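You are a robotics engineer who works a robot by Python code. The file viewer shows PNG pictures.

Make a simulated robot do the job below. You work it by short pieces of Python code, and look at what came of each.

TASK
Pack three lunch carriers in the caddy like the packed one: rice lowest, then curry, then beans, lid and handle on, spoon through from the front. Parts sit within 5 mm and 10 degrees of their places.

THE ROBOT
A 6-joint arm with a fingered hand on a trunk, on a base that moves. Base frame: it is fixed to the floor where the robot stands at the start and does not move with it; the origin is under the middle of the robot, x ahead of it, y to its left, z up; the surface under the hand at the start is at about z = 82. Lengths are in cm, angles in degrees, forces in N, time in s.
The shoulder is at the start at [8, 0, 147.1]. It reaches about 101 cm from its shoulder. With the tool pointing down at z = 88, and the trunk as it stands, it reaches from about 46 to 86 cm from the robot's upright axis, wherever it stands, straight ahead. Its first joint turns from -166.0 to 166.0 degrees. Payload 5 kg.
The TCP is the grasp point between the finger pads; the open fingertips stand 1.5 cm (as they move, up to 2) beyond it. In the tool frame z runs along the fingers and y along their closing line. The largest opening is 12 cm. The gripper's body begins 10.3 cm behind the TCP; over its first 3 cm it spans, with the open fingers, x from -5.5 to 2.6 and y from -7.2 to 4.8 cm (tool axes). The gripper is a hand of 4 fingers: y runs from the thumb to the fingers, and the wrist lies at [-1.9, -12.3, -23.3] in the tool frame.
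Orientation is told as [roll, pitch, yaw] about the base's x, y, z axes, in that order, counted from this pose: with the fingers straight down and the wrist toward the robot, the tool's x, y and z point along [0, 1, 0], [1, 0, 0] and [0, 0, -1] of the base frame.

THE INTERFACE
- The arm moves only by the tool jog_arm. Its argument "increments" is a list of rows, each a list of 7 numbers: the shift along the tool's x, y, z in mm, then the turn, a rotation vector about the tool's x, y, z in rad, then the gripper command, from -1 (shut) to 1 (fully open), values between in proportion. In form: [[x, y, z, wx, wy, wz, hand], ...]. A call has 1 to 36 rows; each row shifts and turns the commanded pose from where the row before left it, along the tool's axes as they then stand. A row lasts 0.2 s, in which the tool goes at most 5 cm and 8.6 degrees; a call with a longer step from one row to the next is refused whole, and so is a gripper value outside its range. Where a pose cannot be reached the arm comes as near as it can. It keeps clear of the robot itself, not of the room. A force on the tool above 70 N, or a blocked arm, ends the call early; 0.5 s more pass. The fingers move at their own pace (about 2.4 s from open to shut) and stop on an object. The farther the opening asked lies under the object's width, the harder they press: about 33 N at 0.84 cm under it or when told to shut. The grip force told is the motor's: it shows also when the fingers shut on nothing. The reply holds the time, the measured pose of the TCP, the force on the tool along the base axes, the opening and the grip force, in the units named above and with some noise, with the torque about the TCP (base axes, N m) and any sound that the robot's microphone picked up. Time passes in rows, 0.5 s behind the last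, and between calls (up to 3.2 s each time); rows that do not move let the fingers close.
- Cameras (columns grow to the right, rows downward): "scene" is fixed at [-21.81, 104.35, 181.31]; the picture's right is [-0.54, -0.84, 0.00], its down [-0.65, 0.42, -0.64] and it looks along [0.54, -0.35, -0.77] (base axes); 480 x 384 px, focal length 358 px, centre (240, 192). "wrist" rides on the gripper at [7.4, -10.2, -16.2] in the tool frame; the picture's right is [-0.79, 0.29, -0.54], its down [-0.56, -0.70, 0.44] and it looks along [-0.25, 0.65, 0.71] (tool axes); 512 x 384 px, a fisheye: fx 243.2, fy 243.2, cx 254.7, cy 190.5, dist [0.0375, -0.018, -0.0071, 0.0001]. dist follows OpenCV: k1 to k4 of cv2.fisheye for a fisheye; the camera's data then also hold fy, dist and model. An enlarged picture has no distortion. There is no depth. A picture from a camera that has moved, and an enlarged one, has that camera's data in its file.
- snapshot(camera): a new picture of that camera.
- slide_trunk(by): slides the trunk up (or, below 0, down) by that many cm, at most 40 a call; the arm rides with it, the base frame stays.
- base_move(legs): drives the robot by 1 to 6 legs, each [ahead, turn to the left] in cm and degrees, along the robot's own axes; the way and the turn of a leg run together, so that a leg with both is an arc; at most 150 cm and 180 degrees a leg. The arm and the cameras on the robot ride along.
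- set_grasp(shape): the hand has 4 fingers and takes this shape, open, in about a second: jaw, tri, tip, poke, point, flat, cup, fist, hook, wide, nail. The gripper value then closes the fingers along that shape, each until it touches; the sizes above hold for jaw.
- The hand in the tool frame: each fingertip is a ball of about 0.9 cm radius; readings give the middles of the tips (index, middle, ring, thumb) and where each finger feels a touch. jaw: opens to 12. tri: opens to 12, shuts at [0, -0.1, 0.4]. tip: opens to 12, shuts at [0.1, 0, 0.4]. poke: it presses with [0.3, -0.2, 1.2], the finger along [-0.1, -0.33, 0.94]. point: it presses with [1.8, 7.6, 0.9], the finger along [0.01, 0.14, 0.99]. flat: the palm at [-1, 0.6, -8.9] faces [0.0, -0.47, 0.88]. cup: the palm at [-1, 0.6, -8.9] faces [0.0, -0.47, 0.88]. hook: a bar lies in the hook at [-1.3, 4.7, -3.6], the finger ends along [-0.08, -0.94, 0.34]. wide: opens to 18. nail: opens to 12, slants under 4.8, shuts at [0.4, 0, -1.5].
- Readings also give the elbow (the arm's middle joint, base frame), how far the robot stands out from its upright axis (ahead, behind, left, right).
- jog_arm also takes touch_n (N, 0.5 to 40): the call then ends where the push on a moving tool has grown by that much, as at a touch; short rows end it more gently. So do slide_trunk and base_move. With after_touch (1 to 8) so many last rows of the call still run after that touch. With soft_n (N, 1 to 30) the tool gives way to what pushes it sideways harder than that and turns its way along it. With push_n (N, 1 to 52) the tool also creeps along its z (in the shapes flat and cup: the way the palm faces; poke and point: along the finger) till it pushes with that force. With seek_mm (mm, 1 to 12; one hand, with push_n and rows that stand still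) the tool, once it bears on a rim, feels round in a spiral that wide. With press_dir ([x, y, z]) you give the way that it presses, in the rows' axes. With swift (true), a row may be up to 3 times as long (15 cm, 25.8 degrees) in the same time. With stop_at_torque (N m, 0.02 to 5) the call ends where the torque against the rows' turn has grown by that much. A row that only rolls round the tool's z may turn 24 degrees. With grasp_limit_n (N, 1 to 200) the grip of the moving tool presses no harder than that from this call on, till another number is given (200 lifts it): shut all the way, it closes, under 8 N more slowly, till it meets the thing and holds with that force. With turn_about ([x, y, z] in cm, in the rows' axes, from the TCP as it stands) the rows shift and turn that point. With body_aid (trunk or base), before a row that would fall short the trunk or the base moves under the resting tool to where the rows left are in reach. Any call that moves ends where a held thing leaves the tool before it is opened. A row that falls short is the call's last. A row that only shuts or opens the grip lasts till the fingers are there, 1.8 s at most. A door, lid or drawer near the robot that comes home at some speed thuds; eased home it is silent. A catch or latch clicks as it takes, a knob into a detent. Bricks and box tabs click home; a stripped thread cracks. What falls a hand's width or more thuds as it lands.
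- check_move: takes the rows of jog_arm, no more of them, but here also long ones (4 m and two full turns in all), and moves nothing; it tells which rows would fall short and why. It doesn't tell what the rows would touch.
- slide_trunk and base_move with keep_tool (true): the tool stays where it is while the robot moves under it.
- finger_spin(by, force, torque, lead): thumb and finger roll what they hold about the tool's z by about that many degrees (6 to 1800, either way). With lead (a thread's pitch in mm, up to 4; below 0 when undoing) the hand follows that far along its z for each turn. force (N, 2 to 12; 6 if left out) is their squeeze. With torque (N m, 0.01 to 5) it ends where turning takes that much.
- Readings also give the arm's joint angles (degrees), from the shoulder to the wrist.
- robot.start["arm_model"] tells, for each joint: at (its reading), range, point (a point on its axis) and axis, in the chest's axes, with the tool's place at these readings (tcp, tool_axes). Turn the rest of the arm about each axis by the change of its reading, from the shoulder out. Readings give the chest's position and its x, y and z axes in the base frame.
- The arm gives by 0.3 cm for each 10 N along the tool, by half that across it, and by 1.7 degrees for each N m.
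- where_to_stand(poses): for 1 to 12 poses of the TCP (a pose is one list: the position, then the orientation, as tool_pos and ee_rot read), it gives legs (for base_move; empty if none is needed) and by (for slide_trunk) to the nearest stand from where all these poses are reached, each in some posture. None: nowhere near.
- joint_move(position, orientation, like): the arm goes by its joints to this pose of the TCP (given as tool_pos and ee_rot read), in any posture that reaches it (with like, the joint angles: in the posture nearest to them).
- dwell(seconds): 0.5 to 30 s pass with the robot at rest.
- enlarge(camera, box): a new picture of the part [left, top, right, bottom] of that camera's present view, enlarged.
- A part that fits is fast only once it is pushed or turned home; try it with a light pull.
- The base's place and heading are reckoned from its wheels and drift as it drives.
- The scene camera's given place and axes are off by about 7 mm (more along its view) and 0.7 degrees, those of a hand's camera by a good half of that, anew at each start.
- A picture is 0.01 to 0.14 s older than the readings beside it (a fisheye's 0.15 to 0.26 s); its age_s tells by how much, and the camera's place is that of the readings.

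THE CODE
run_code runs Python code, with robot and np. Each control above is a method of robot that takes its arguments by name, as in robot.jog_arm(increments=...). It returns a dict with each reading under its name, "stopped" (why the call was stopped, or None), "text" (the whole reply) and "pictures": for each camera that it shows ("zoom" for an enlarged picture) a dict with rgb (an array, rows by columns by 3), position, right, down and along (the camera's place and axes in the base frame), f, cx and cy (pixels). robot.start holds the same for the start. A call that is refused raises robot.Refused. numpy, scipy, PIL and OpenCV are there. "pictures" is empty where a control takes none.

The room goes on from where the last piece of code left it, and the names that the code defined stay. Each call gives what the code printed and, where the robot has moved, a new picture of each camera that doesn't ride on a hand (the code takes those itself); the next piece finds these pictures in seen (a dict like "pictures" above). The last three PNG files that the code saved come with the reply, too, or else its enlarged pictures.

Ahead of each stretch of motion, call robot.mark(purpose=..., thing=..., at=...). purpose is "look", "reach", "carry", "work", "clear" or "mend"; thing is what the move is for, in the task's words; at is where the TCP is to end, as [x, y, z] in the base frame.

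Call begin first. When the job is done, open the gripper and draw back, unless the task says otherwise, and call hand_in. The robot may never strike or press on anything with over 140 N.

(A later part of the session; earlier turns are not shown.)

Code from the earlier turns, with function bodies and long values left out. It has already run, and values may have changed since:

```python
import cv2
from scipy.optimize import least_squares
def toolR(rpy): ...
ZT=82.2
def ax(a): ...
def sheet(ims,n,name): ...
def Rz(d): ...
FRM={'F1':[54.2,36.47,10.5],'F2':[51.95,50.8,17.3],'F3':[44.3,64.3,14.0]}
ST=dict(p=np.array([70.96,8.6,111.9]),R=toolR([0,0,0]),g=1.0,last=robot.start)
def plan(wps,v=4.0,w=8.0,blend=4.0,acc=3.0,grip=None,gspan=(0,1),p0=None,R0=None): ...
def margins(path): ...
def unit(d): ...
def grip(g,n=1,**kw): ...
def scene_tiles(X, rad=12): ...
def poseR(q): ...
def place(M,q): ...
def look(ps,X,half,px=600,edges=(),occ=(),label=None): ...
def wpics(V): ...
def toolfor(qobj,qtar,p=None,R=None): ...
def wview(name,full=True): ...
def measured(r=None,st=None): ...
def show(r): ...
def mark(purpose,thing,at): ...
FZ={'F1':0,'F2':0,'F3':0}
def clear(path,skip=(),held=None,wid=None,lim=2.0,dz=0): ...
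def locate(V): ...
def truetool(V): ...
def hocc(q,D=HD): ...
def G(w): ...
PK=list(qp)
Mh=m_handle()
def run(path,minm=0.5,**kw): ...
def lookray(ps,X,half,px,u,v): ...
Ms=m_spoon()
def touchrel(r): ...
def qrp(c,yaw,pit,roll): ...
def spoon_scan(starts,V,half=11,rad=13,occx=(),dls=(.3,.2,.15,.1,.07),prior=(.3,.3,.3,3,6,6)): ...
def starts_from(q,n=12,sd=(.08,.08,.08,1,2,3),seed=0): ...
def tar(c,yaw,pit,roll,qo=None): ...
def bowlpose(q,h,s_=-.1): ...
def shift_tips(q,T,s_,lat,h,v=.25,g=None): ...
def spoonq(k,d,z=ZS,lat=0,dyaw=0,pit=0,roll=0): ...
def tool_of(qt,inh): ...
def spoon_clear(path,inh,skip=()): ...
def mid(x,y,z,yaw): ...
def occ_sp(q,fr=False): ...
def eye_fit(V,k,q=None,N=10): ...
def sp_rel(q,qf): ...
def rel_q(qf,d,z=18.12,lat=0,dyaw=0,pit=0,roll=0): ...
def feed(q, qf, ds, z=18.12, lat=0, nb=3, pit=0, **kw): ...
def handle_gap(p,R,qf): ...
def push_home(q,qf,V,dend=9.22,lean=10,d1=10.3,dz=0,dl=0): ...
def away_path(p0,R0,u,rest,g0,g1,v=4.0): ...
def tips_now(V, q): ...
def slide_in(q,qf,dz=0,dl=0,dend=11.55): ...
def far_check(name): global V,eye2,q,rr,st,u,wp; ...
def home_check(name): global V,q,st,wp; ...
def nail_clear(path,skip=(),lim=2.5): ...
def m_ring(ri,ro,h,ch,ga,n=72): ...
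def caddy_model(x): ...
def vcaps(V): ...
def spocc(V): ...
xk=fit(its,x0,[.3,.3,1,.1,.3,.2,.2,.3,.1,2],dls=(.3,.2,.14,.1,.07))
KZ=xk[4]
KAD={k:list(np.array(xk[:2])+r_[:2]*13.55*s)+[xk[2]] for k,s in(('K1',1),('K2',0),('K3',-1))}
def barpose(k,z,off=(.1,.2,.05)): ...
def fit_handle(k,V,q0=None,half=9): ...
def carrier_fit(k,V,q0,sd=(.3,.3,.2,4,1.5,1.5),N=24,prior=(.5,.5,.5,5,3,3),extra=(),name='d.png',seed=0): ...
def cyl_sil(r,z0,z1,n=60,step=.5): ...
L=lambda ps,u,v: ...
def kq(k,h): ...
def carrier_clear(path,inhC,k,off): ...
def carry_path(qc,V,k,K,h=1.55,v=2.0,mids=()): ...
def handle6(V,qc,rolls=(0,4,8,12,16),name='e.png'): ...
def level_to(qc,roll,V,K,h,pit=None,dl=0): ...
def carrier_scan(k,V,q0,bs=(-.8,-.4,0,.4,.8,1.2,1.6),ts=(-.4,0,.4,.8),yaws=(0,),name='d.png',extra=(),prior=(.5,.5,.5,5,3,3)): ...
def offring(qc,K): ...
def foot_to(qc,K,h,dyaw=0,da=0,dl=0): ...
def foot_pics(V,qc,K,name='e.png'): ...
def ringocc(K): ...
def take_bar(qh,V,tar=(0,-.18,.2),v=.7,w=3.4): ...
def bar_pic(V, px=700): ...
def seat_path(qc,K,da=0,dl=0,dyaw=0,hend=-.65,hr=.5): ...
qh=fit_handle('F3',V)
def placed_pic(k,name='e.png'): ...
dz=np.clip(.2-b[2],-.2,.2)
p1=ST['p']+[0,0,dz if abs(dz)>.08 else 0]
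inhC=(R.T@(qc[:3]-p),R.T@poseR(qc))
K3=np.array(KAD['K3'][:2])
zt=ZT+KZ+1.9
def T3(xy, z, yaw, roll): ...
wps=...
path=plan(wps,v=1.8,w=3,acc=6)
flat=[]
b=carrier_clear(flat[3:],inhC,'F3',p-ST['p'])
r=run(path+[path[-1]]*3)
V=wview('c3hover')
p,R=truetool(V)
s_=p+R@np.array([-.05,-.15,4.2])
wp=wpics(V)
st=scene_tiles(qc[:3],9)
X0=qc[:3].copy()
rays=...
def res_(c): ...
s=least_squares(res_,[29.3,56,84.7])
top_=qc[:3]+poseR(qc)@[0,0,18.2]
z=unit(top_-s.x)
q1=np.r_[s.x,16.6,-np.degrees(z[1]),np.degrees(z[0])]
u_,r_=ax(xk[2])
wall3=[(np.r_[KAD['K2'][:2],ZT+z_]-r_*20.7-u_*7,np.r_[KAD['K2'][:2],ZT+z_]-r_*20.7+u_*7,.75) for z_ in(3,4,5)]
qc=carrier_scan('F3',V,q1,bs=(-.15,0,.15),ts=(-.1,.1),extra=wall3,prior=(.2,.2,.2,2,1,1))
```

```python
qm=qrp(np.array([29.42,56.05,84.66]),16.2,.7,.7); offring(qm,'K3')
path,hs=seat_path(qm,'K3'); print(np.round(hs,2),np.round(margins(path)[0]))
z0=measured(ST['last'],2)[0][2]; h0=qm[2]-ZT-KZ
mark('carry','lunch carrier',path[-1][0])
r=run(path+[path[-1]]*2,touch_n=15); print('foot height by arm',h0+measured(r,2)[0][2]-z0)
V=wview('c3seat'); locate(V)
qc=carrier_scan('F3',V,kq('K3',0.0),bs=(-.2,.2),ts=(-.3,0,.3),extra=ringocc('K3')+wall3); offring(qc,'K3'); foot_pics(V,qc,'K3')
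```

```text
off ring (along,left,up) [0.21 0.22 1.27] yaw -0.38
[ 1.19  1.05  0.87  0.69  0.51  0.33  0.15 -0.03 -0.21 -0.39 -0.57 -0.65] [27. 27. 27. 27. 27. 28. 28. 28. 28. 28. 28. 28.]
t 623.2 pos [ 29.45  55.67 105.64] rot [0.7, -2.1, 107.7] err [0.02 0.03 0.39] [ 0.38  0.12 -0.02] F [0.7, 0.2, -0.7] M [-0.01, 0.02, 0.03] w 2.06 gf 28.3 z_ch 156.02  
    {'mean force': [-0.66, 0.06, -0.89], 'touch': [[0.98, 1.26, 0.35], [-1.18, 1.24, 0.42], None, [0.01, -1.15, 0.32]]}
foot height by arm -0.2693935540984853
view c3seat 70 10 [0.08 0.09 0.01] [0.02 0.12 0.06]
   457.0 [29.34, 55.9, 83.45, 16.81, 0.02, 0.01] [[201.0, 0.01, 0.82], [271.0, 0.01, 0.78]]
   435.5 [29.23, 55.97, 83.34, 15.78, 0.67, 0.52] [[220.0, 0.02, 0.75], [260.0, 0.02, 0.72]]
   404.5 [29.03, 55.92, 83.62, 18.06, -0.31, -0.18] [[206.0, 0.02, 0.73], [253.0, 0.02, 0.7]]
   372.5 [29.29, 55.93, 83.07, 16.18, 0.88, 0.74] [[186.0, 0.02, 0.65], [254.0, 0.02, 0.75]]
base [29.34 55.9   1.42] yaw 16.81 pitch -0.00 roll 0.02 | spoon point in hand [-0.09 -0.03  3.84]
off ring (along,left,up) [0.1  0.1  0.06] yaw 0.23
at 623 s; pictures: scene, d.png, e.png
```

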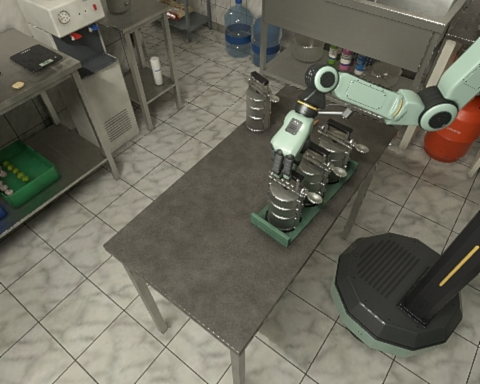

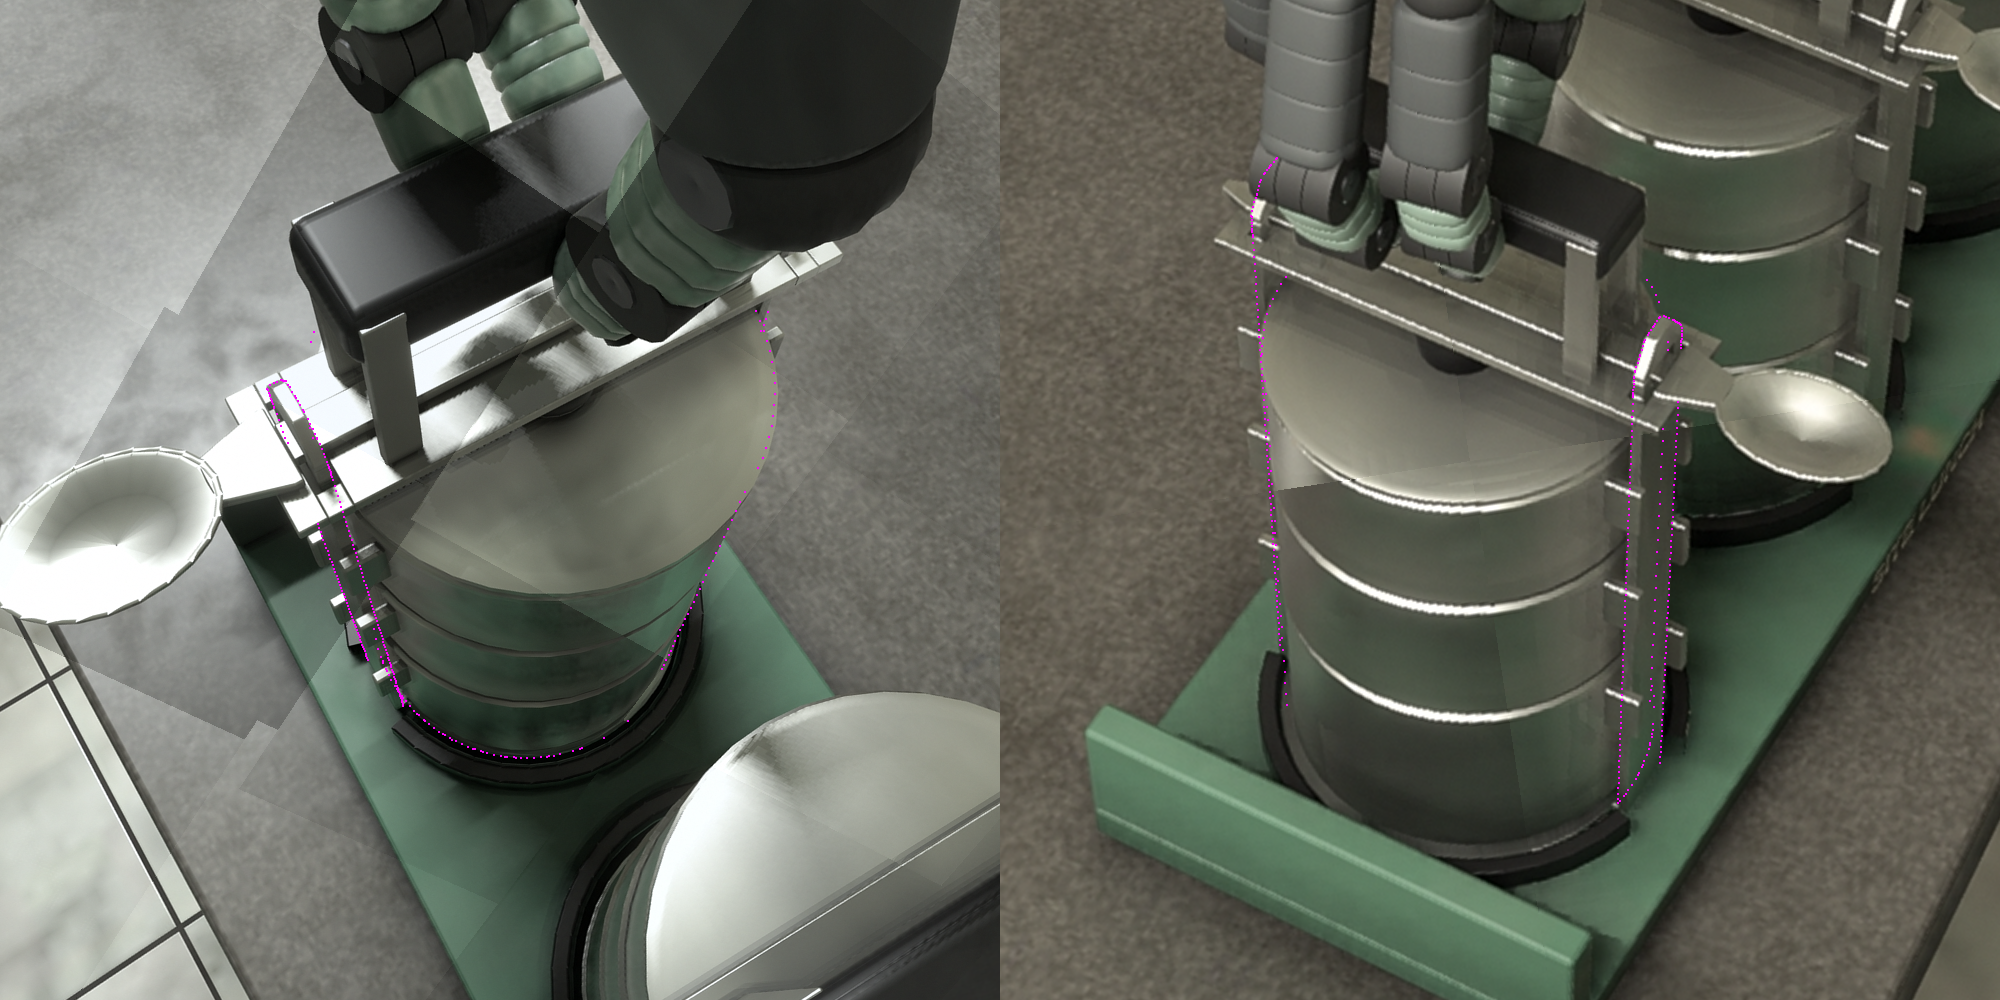

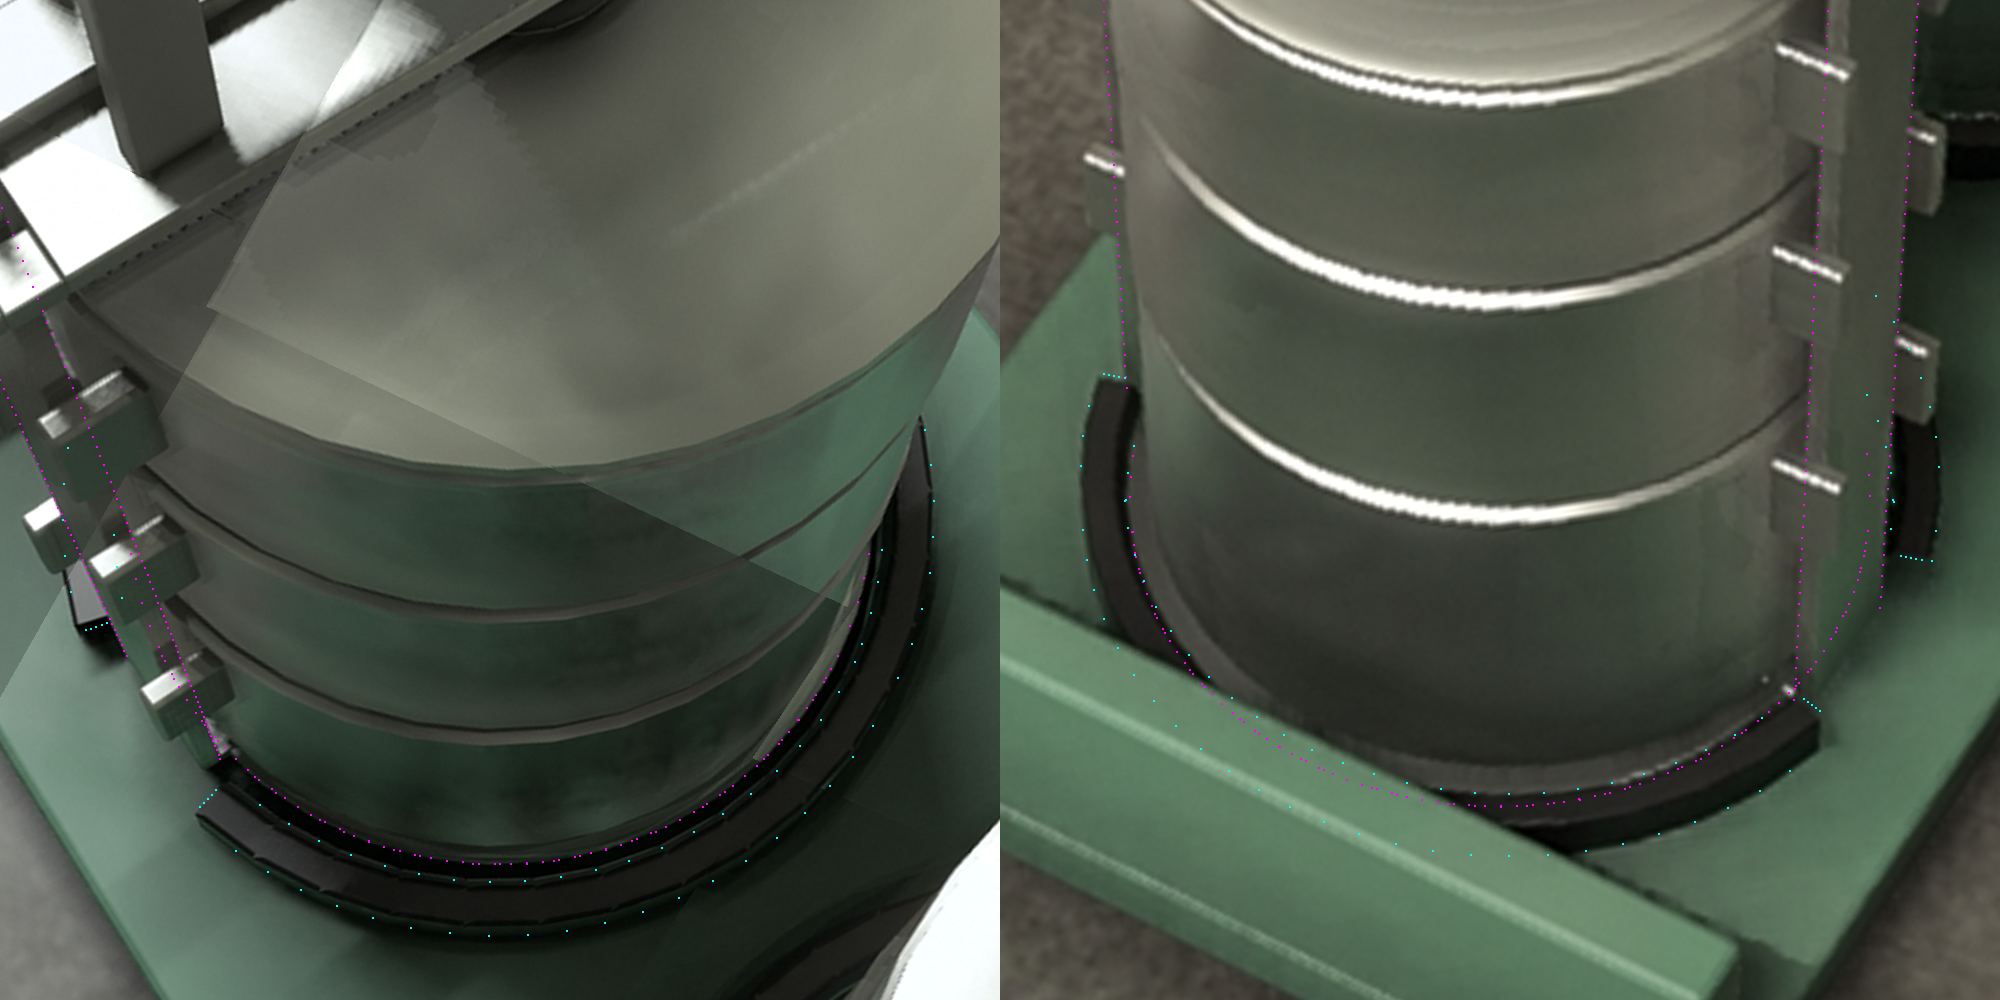

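```python
FRM['F3']=[qc[0],qc[1],qc[3]]; FZ['F3']=KZ; pl=ST['p'].copy(); Rl=ST['R'].copy(); pe=np.array([37,64,120.])
g_=ST['g']; ST['g']=G(4.8)
p2=plan([(np.r_[pl[:2],111],Rl,3),(pe,toolR([0,0,106]))],v=3,acc=3,grip=1.0,gspan=(.25,.9)); ST['g']=g_
print(np.round(margins(p2)[0])); clear(p2[2:],lim=4); assert margins(p2)[0].min()>3
mark('clear','lunch carrier',pe)
r=grip(G(4.8),1); print(r['fingertips']); assert r['gripper_width']>4 and 'touch' not in r
r=run(p2+[p2[-1]]*3)
V=wview('end'); locate(V)
ims=[]
for k in('F1','F2','F3'):
    fr=FRM[k]; qf1=np.array([fr[0],fr[1],ZT+KZ,fr[2]]); st=scene_tiles(qf1[:3]+[0,0,18],13)
    ims.append(look(st,qf1[:3]+[-2.3,-.7,18],10,900,[place(Mh,qf1+[0,0,17.22,0]),place(Ms,rel_q(qf1,9.22,18.0))],hocc(qf1+[0,0,17.22,0]),label=k))
qp=np.array([PK[0],PK[1],ZT,PK[2]]); st=scene_tiles(qp[:3]+[0,0,18],13)
ims.append(look(st,qp[:3]+[-2.3,0,18],10,900,[place(Mh,qp+[0,0,17.22,0]),place(Ms,rel_q(qp,9.22,18.0))],hocc(qp+[0,0,17.22,0]),label='packed'))
sheet(ims,2,'d.png')
st=scene_tiles([42,42,92],38); look(st,[42,42,92],34,1500).save('e.png')
```

```text
[28. 26. 23. 20. 19. 19. 18. 18. 18. 18.]
rows 8 clearance under 4.0: {('F3', 'finger'): (3.1, 0), ('F3', 'thumb'): (3.2, 0)}
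t 625.9 pos [ 29.42  55.66 105.61] rot [0.7, -2.1, 107.7] err [-0.01  0.02  0.36] [ 0.38  0.12 -0.02] F [0.0, -0.3, 0.8] M [-0.01, 0.02, 0.0] w 4.94 gf 0.0 z_ch 156.02  
    {'mean force': [-0.03, 0.02, -0.57]}
[[1.1, 3.26, 0.39], [-1.1, 3.34, 0.38], [-3.3, -0.77, -6.62], [-0.04, -3.4, 0.28]]
t 628.7 pos [ 36.97  63.86 120.06] rot [-0.1, 0.0, 106.4] err [-0.03 -0.14  0.06] [ 0.03 -0.1  -0.13] F [0.4, 0.1, 0.0] M [-0.02, 0.0, -0.03] w 11.36 gf 0.1 z_ch 156.02  
    {'mean force': [0.0, 0.48, 0.01]}
view end 160 12 [ 0.04 -0.04  0.05] [0.02 0.1  0.1 ]
at 635 s; pictures: scene, d.png, e.png
```

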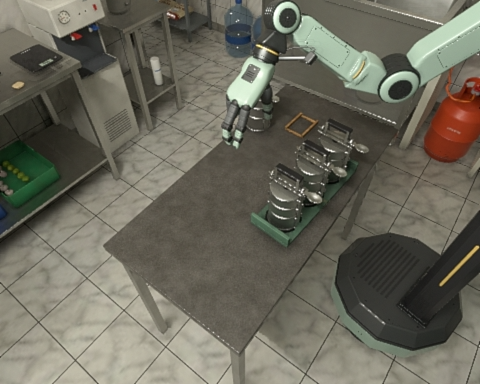

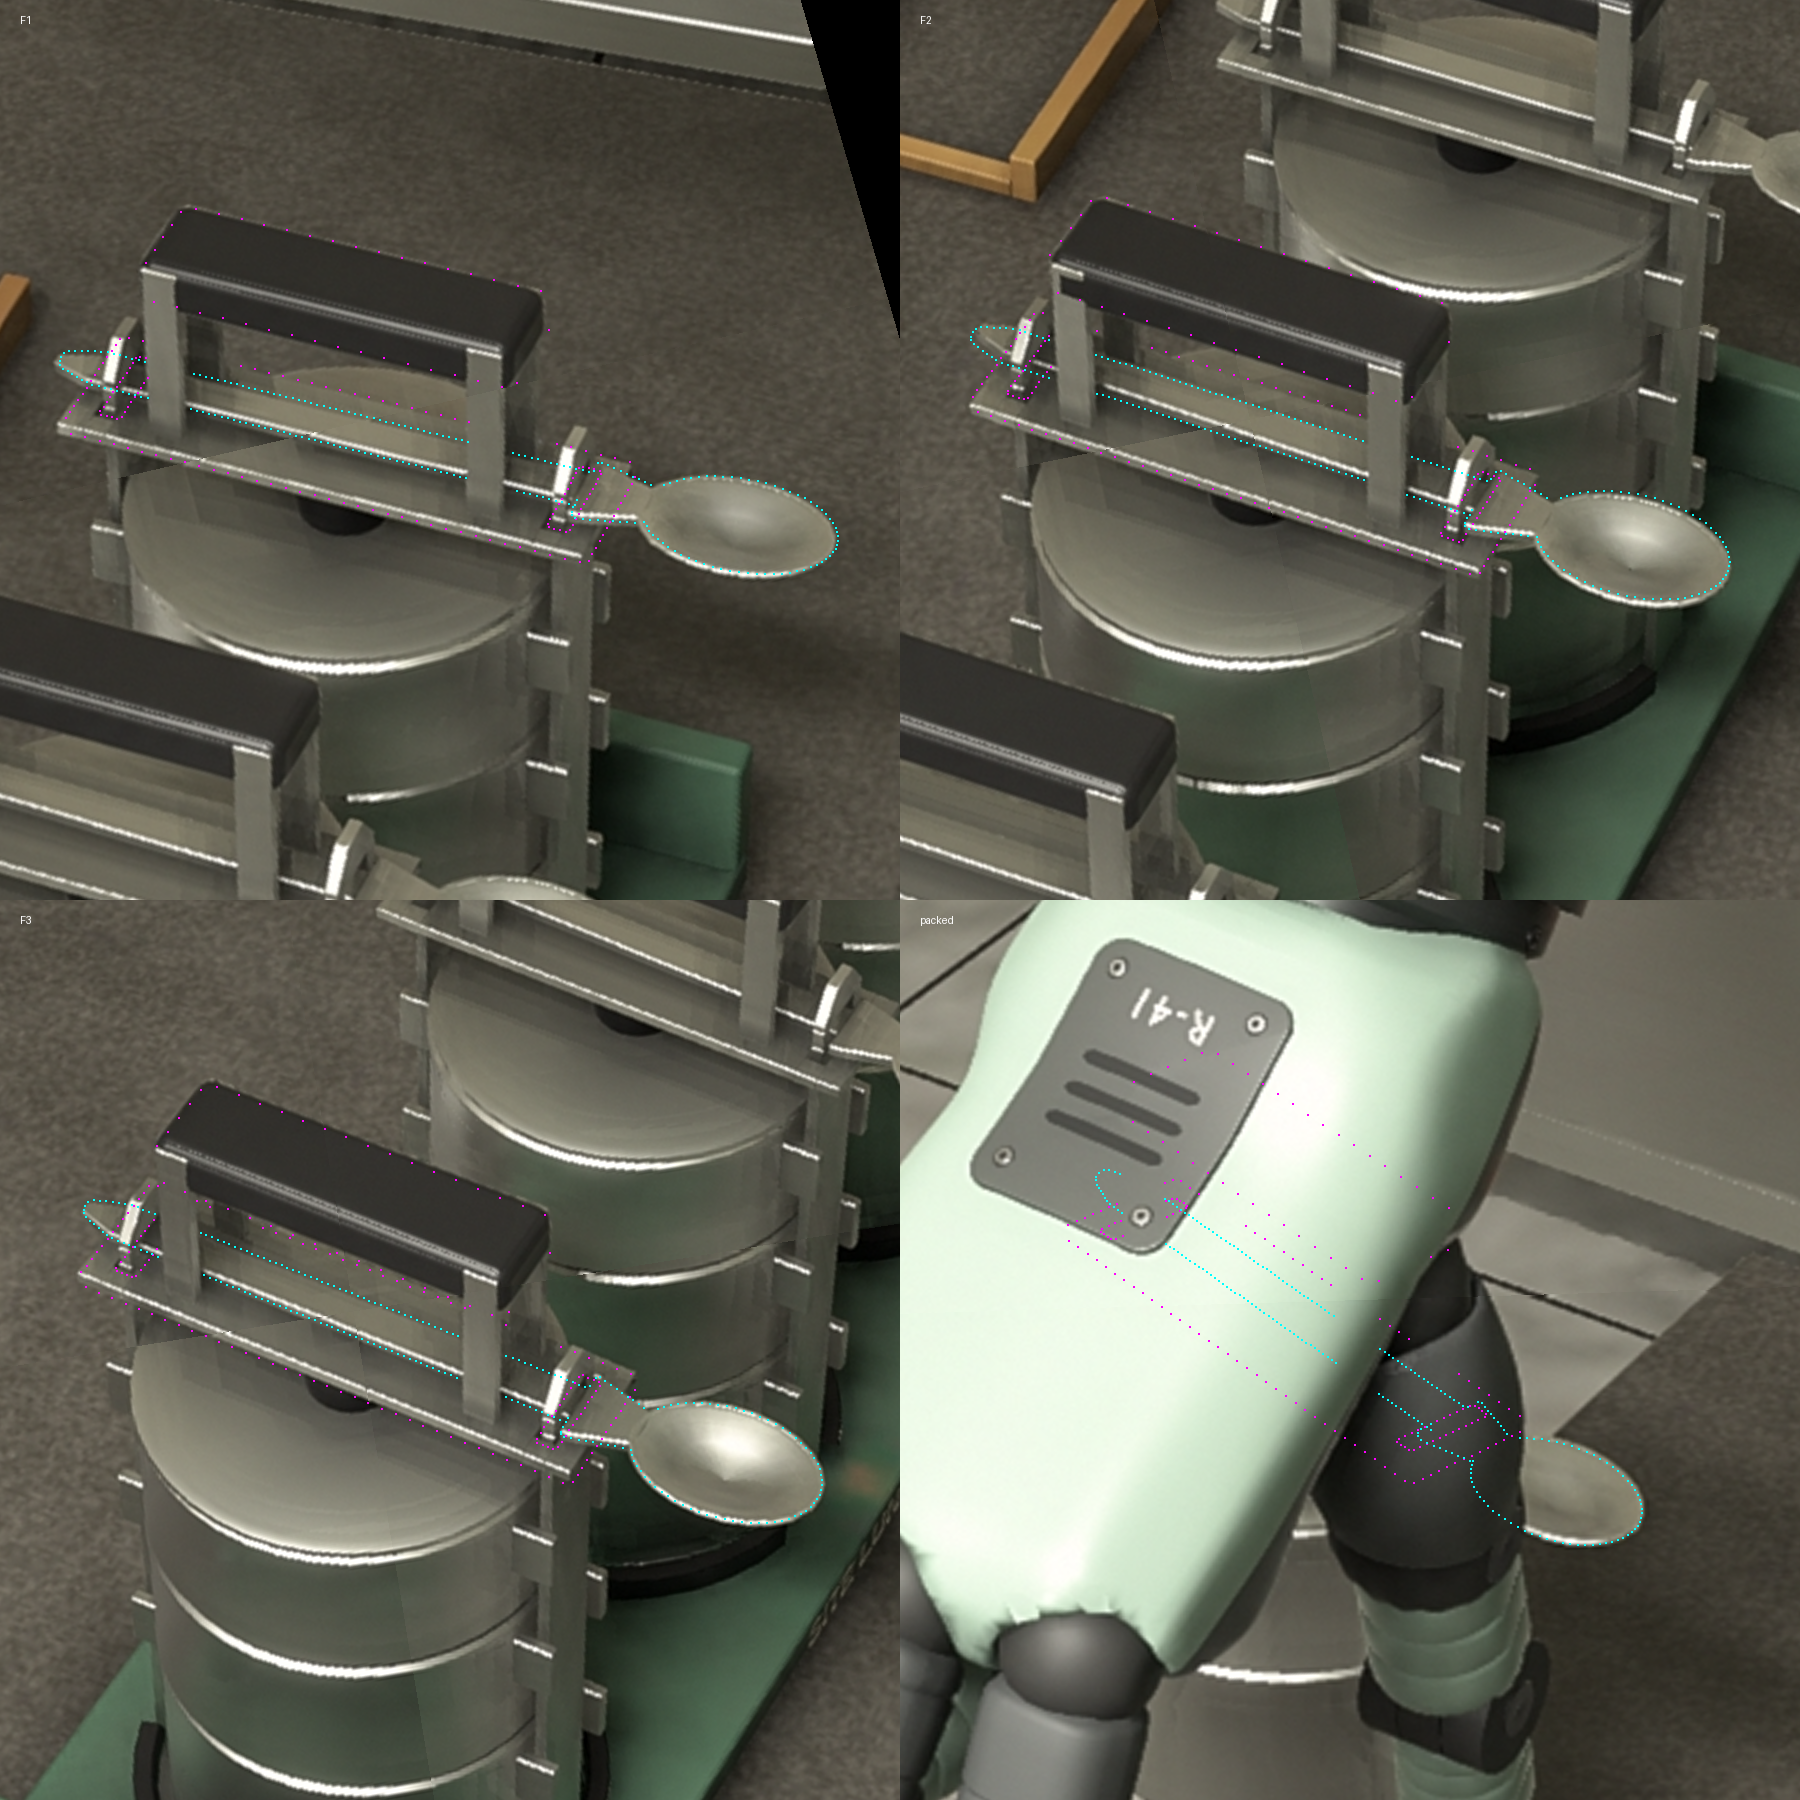

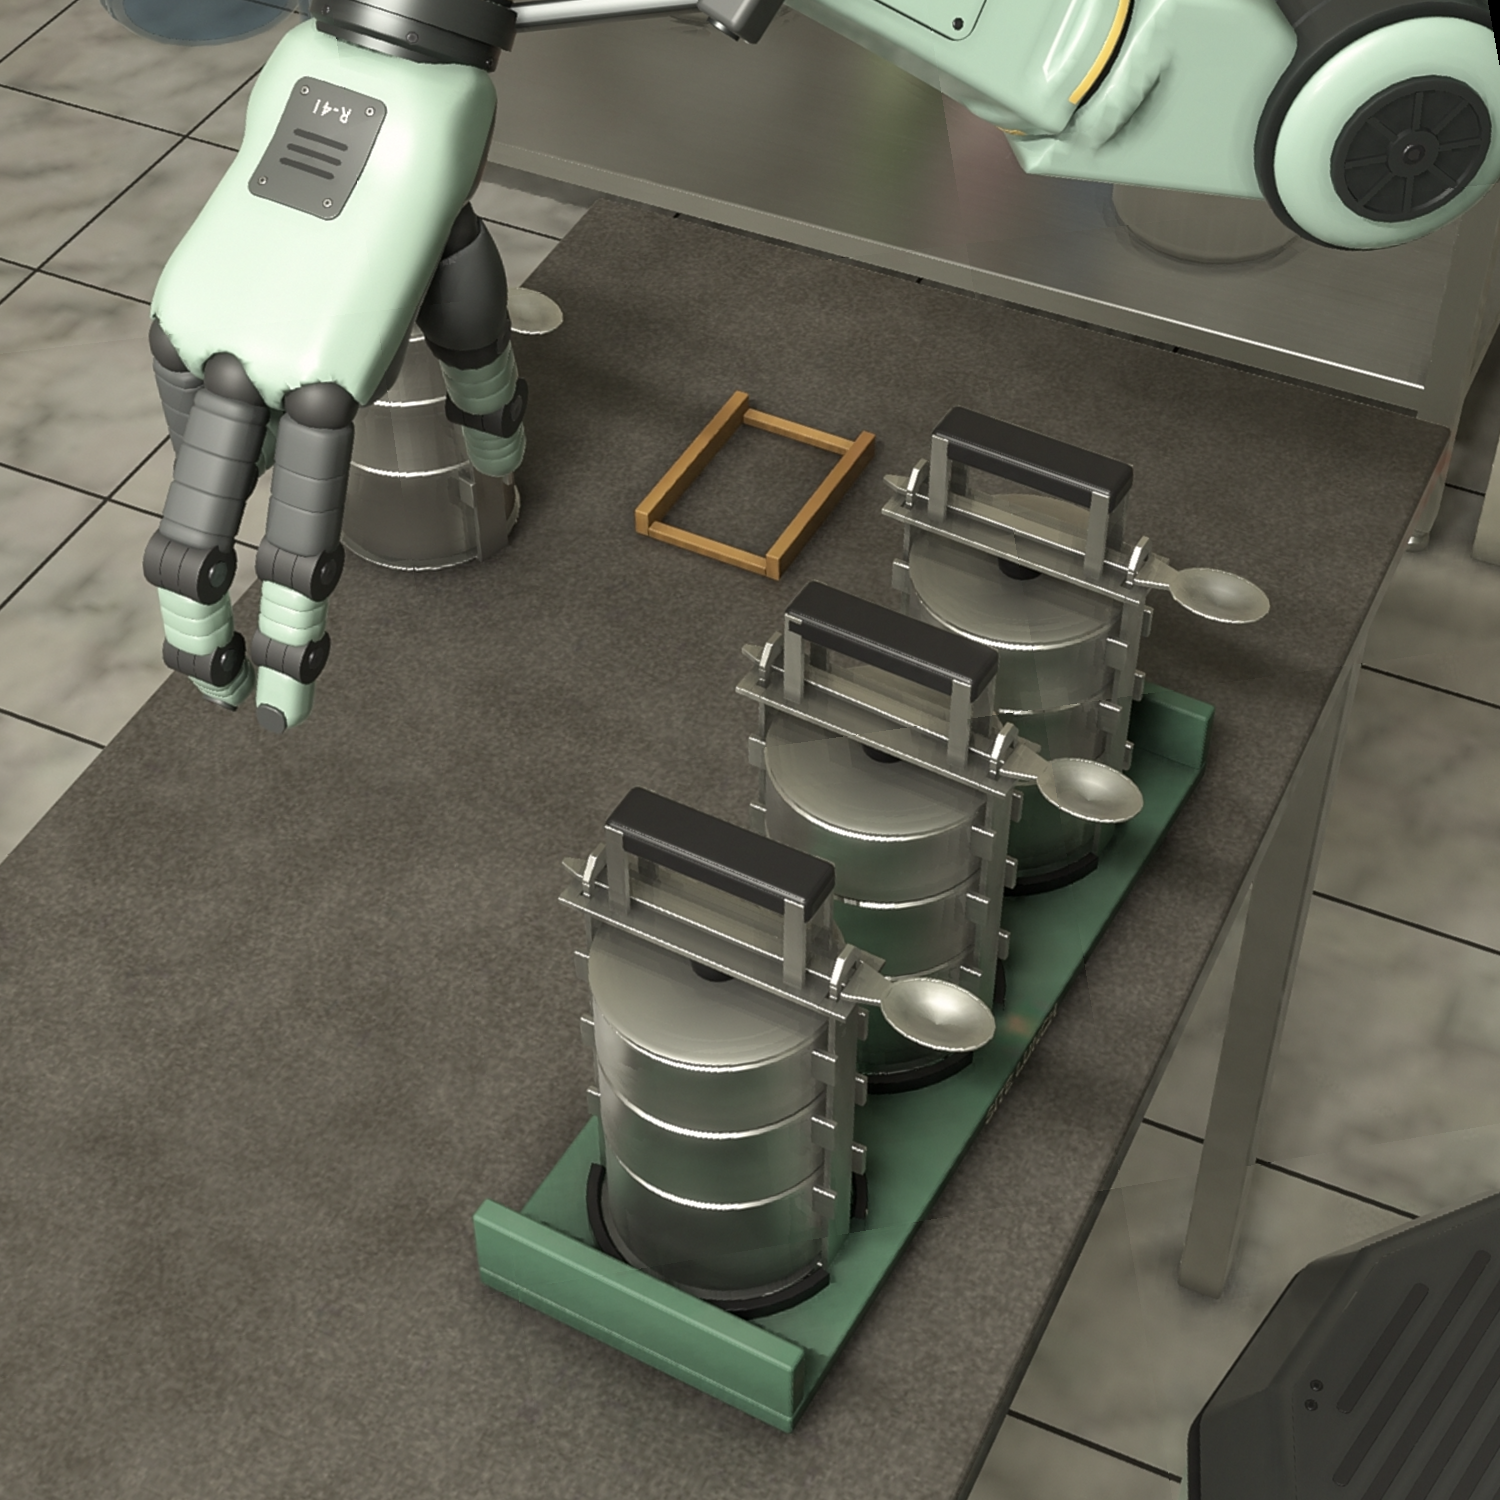

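```python
def tops():
    out=[]
    for k in('F1','F2','F3'):
        fr=FRM[k]; c=np.array([fr[0],fr[1],ZT+KZ+17])+[-2.3,-.7,0]; out.append(look(scene_tiles(c,12),c,10,640,label=k))
    return out
A_=tops(); r=robot.dwell(seconds=2); show(r); B_=tops()
for a,b in zip(A_,B_):
    ga,gb=[np.asarray(i.convert('L'),np.float32) for i in(a,b)]; print(cv2.phaseCorrelate(ga[330:450,430:620],gb[330:450,430:620])[0])
sheet(A_+B_,3,'d.png')
```

```text
t 639.6 pos [ 36.97  63.86 120.06] rot [-0.1, 0.0, 106.4] err [-0.03 -0.14  0.06] [ 0.03 -0.1  -0.13] F [-0.4, -0.6, 0.3] M [-0.03, -0.02, -0.01] w 11.32 gf 0.1 z_ch 156.02  
    {'mean force': [0.1, 0.09, -0.03]}
(-0.007486939908119439, -0.010689811195383925)
(0.015177461889209098, 0.002024235251809614)
(0.029796166699753712, 0.007033406552721999)
at 640 s; pictures: scene, d.png
```

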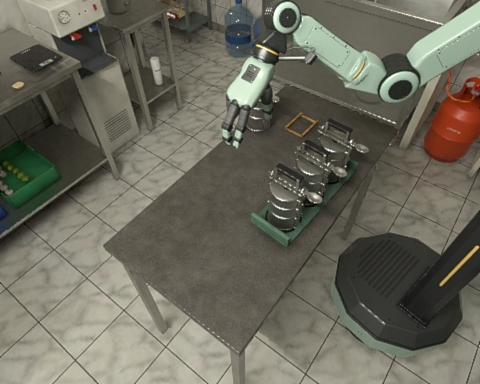

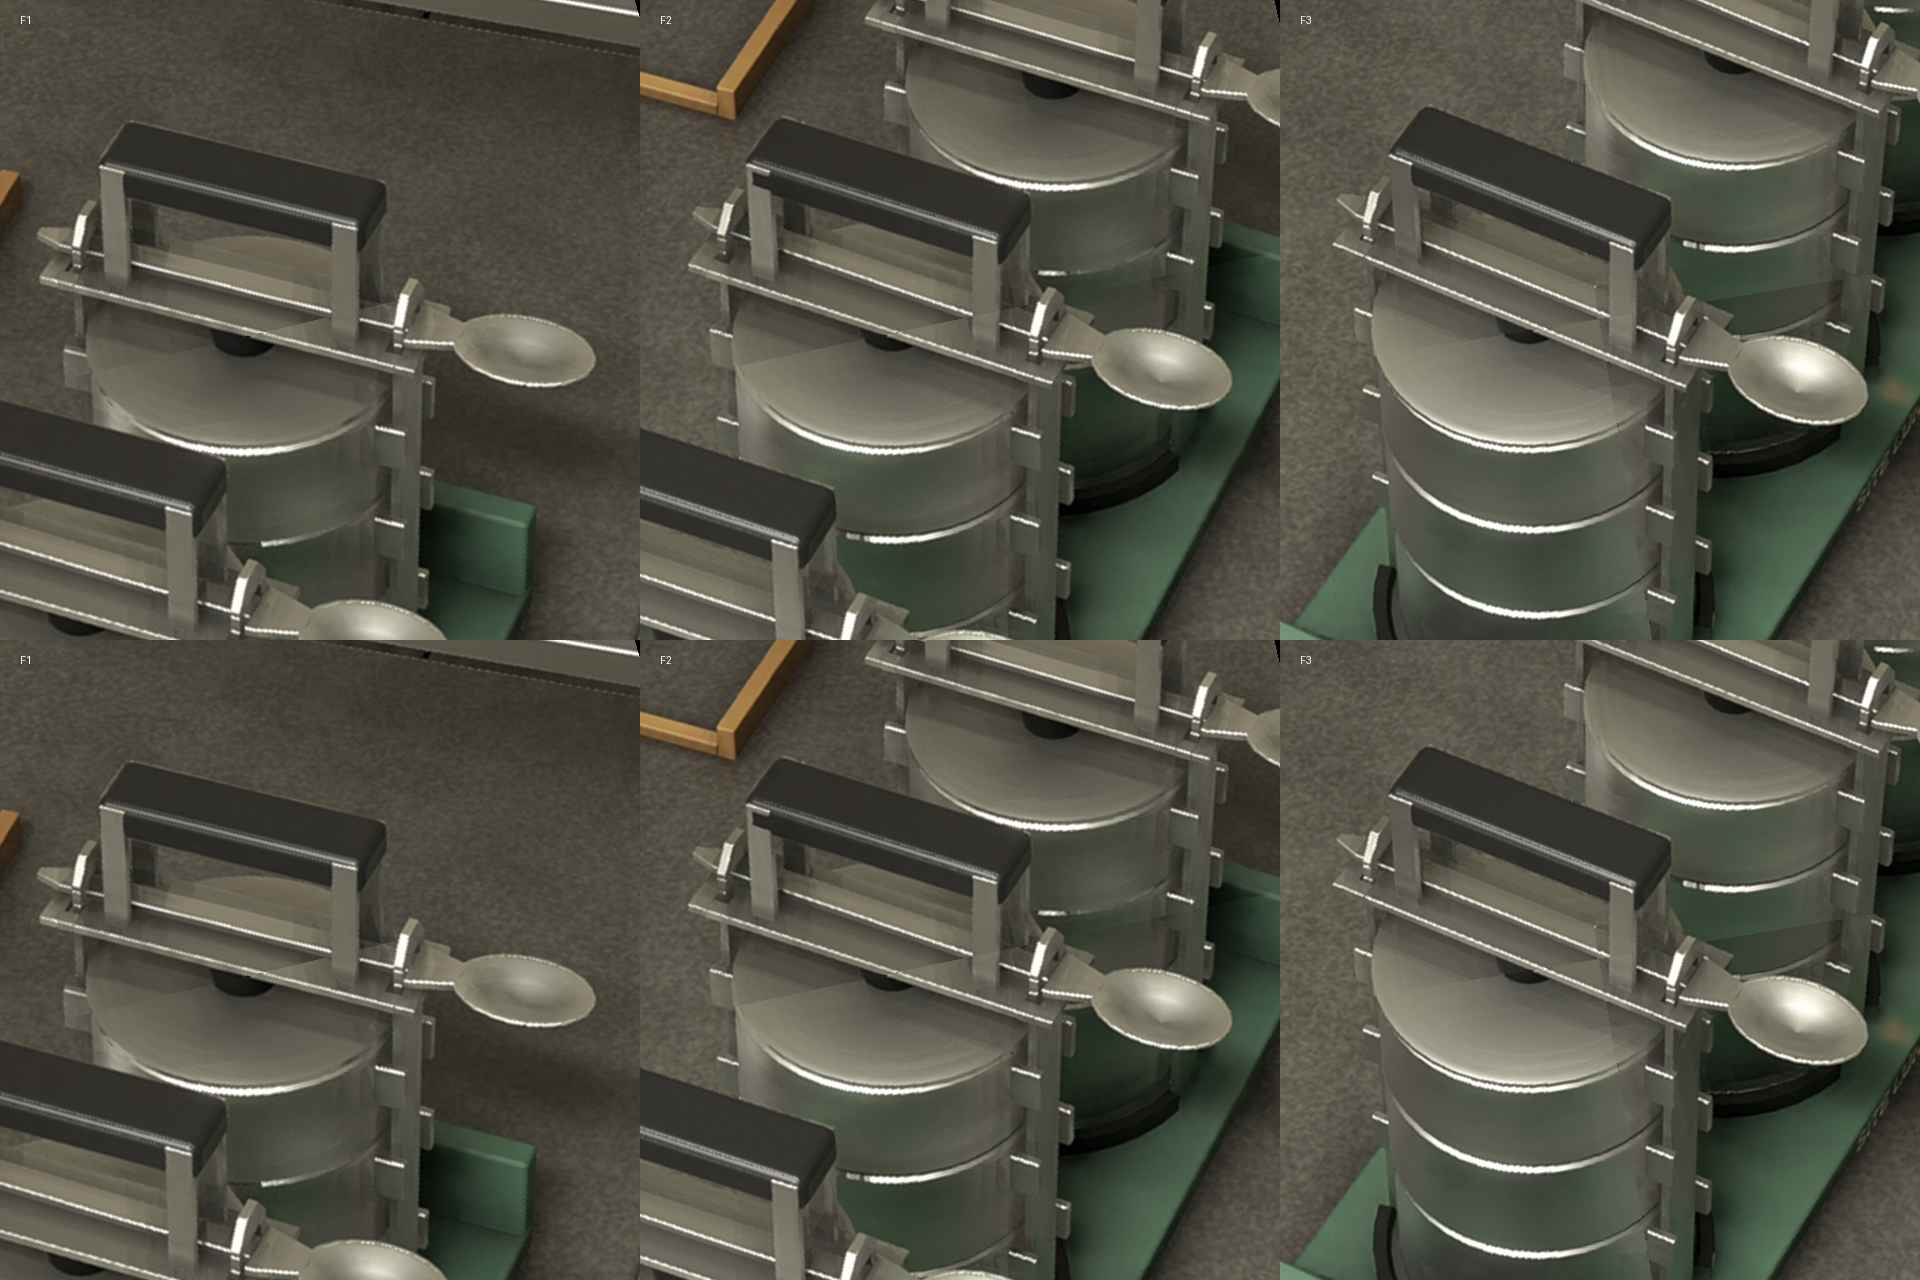

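Request:
hand_in()

```text
Handed in.
```

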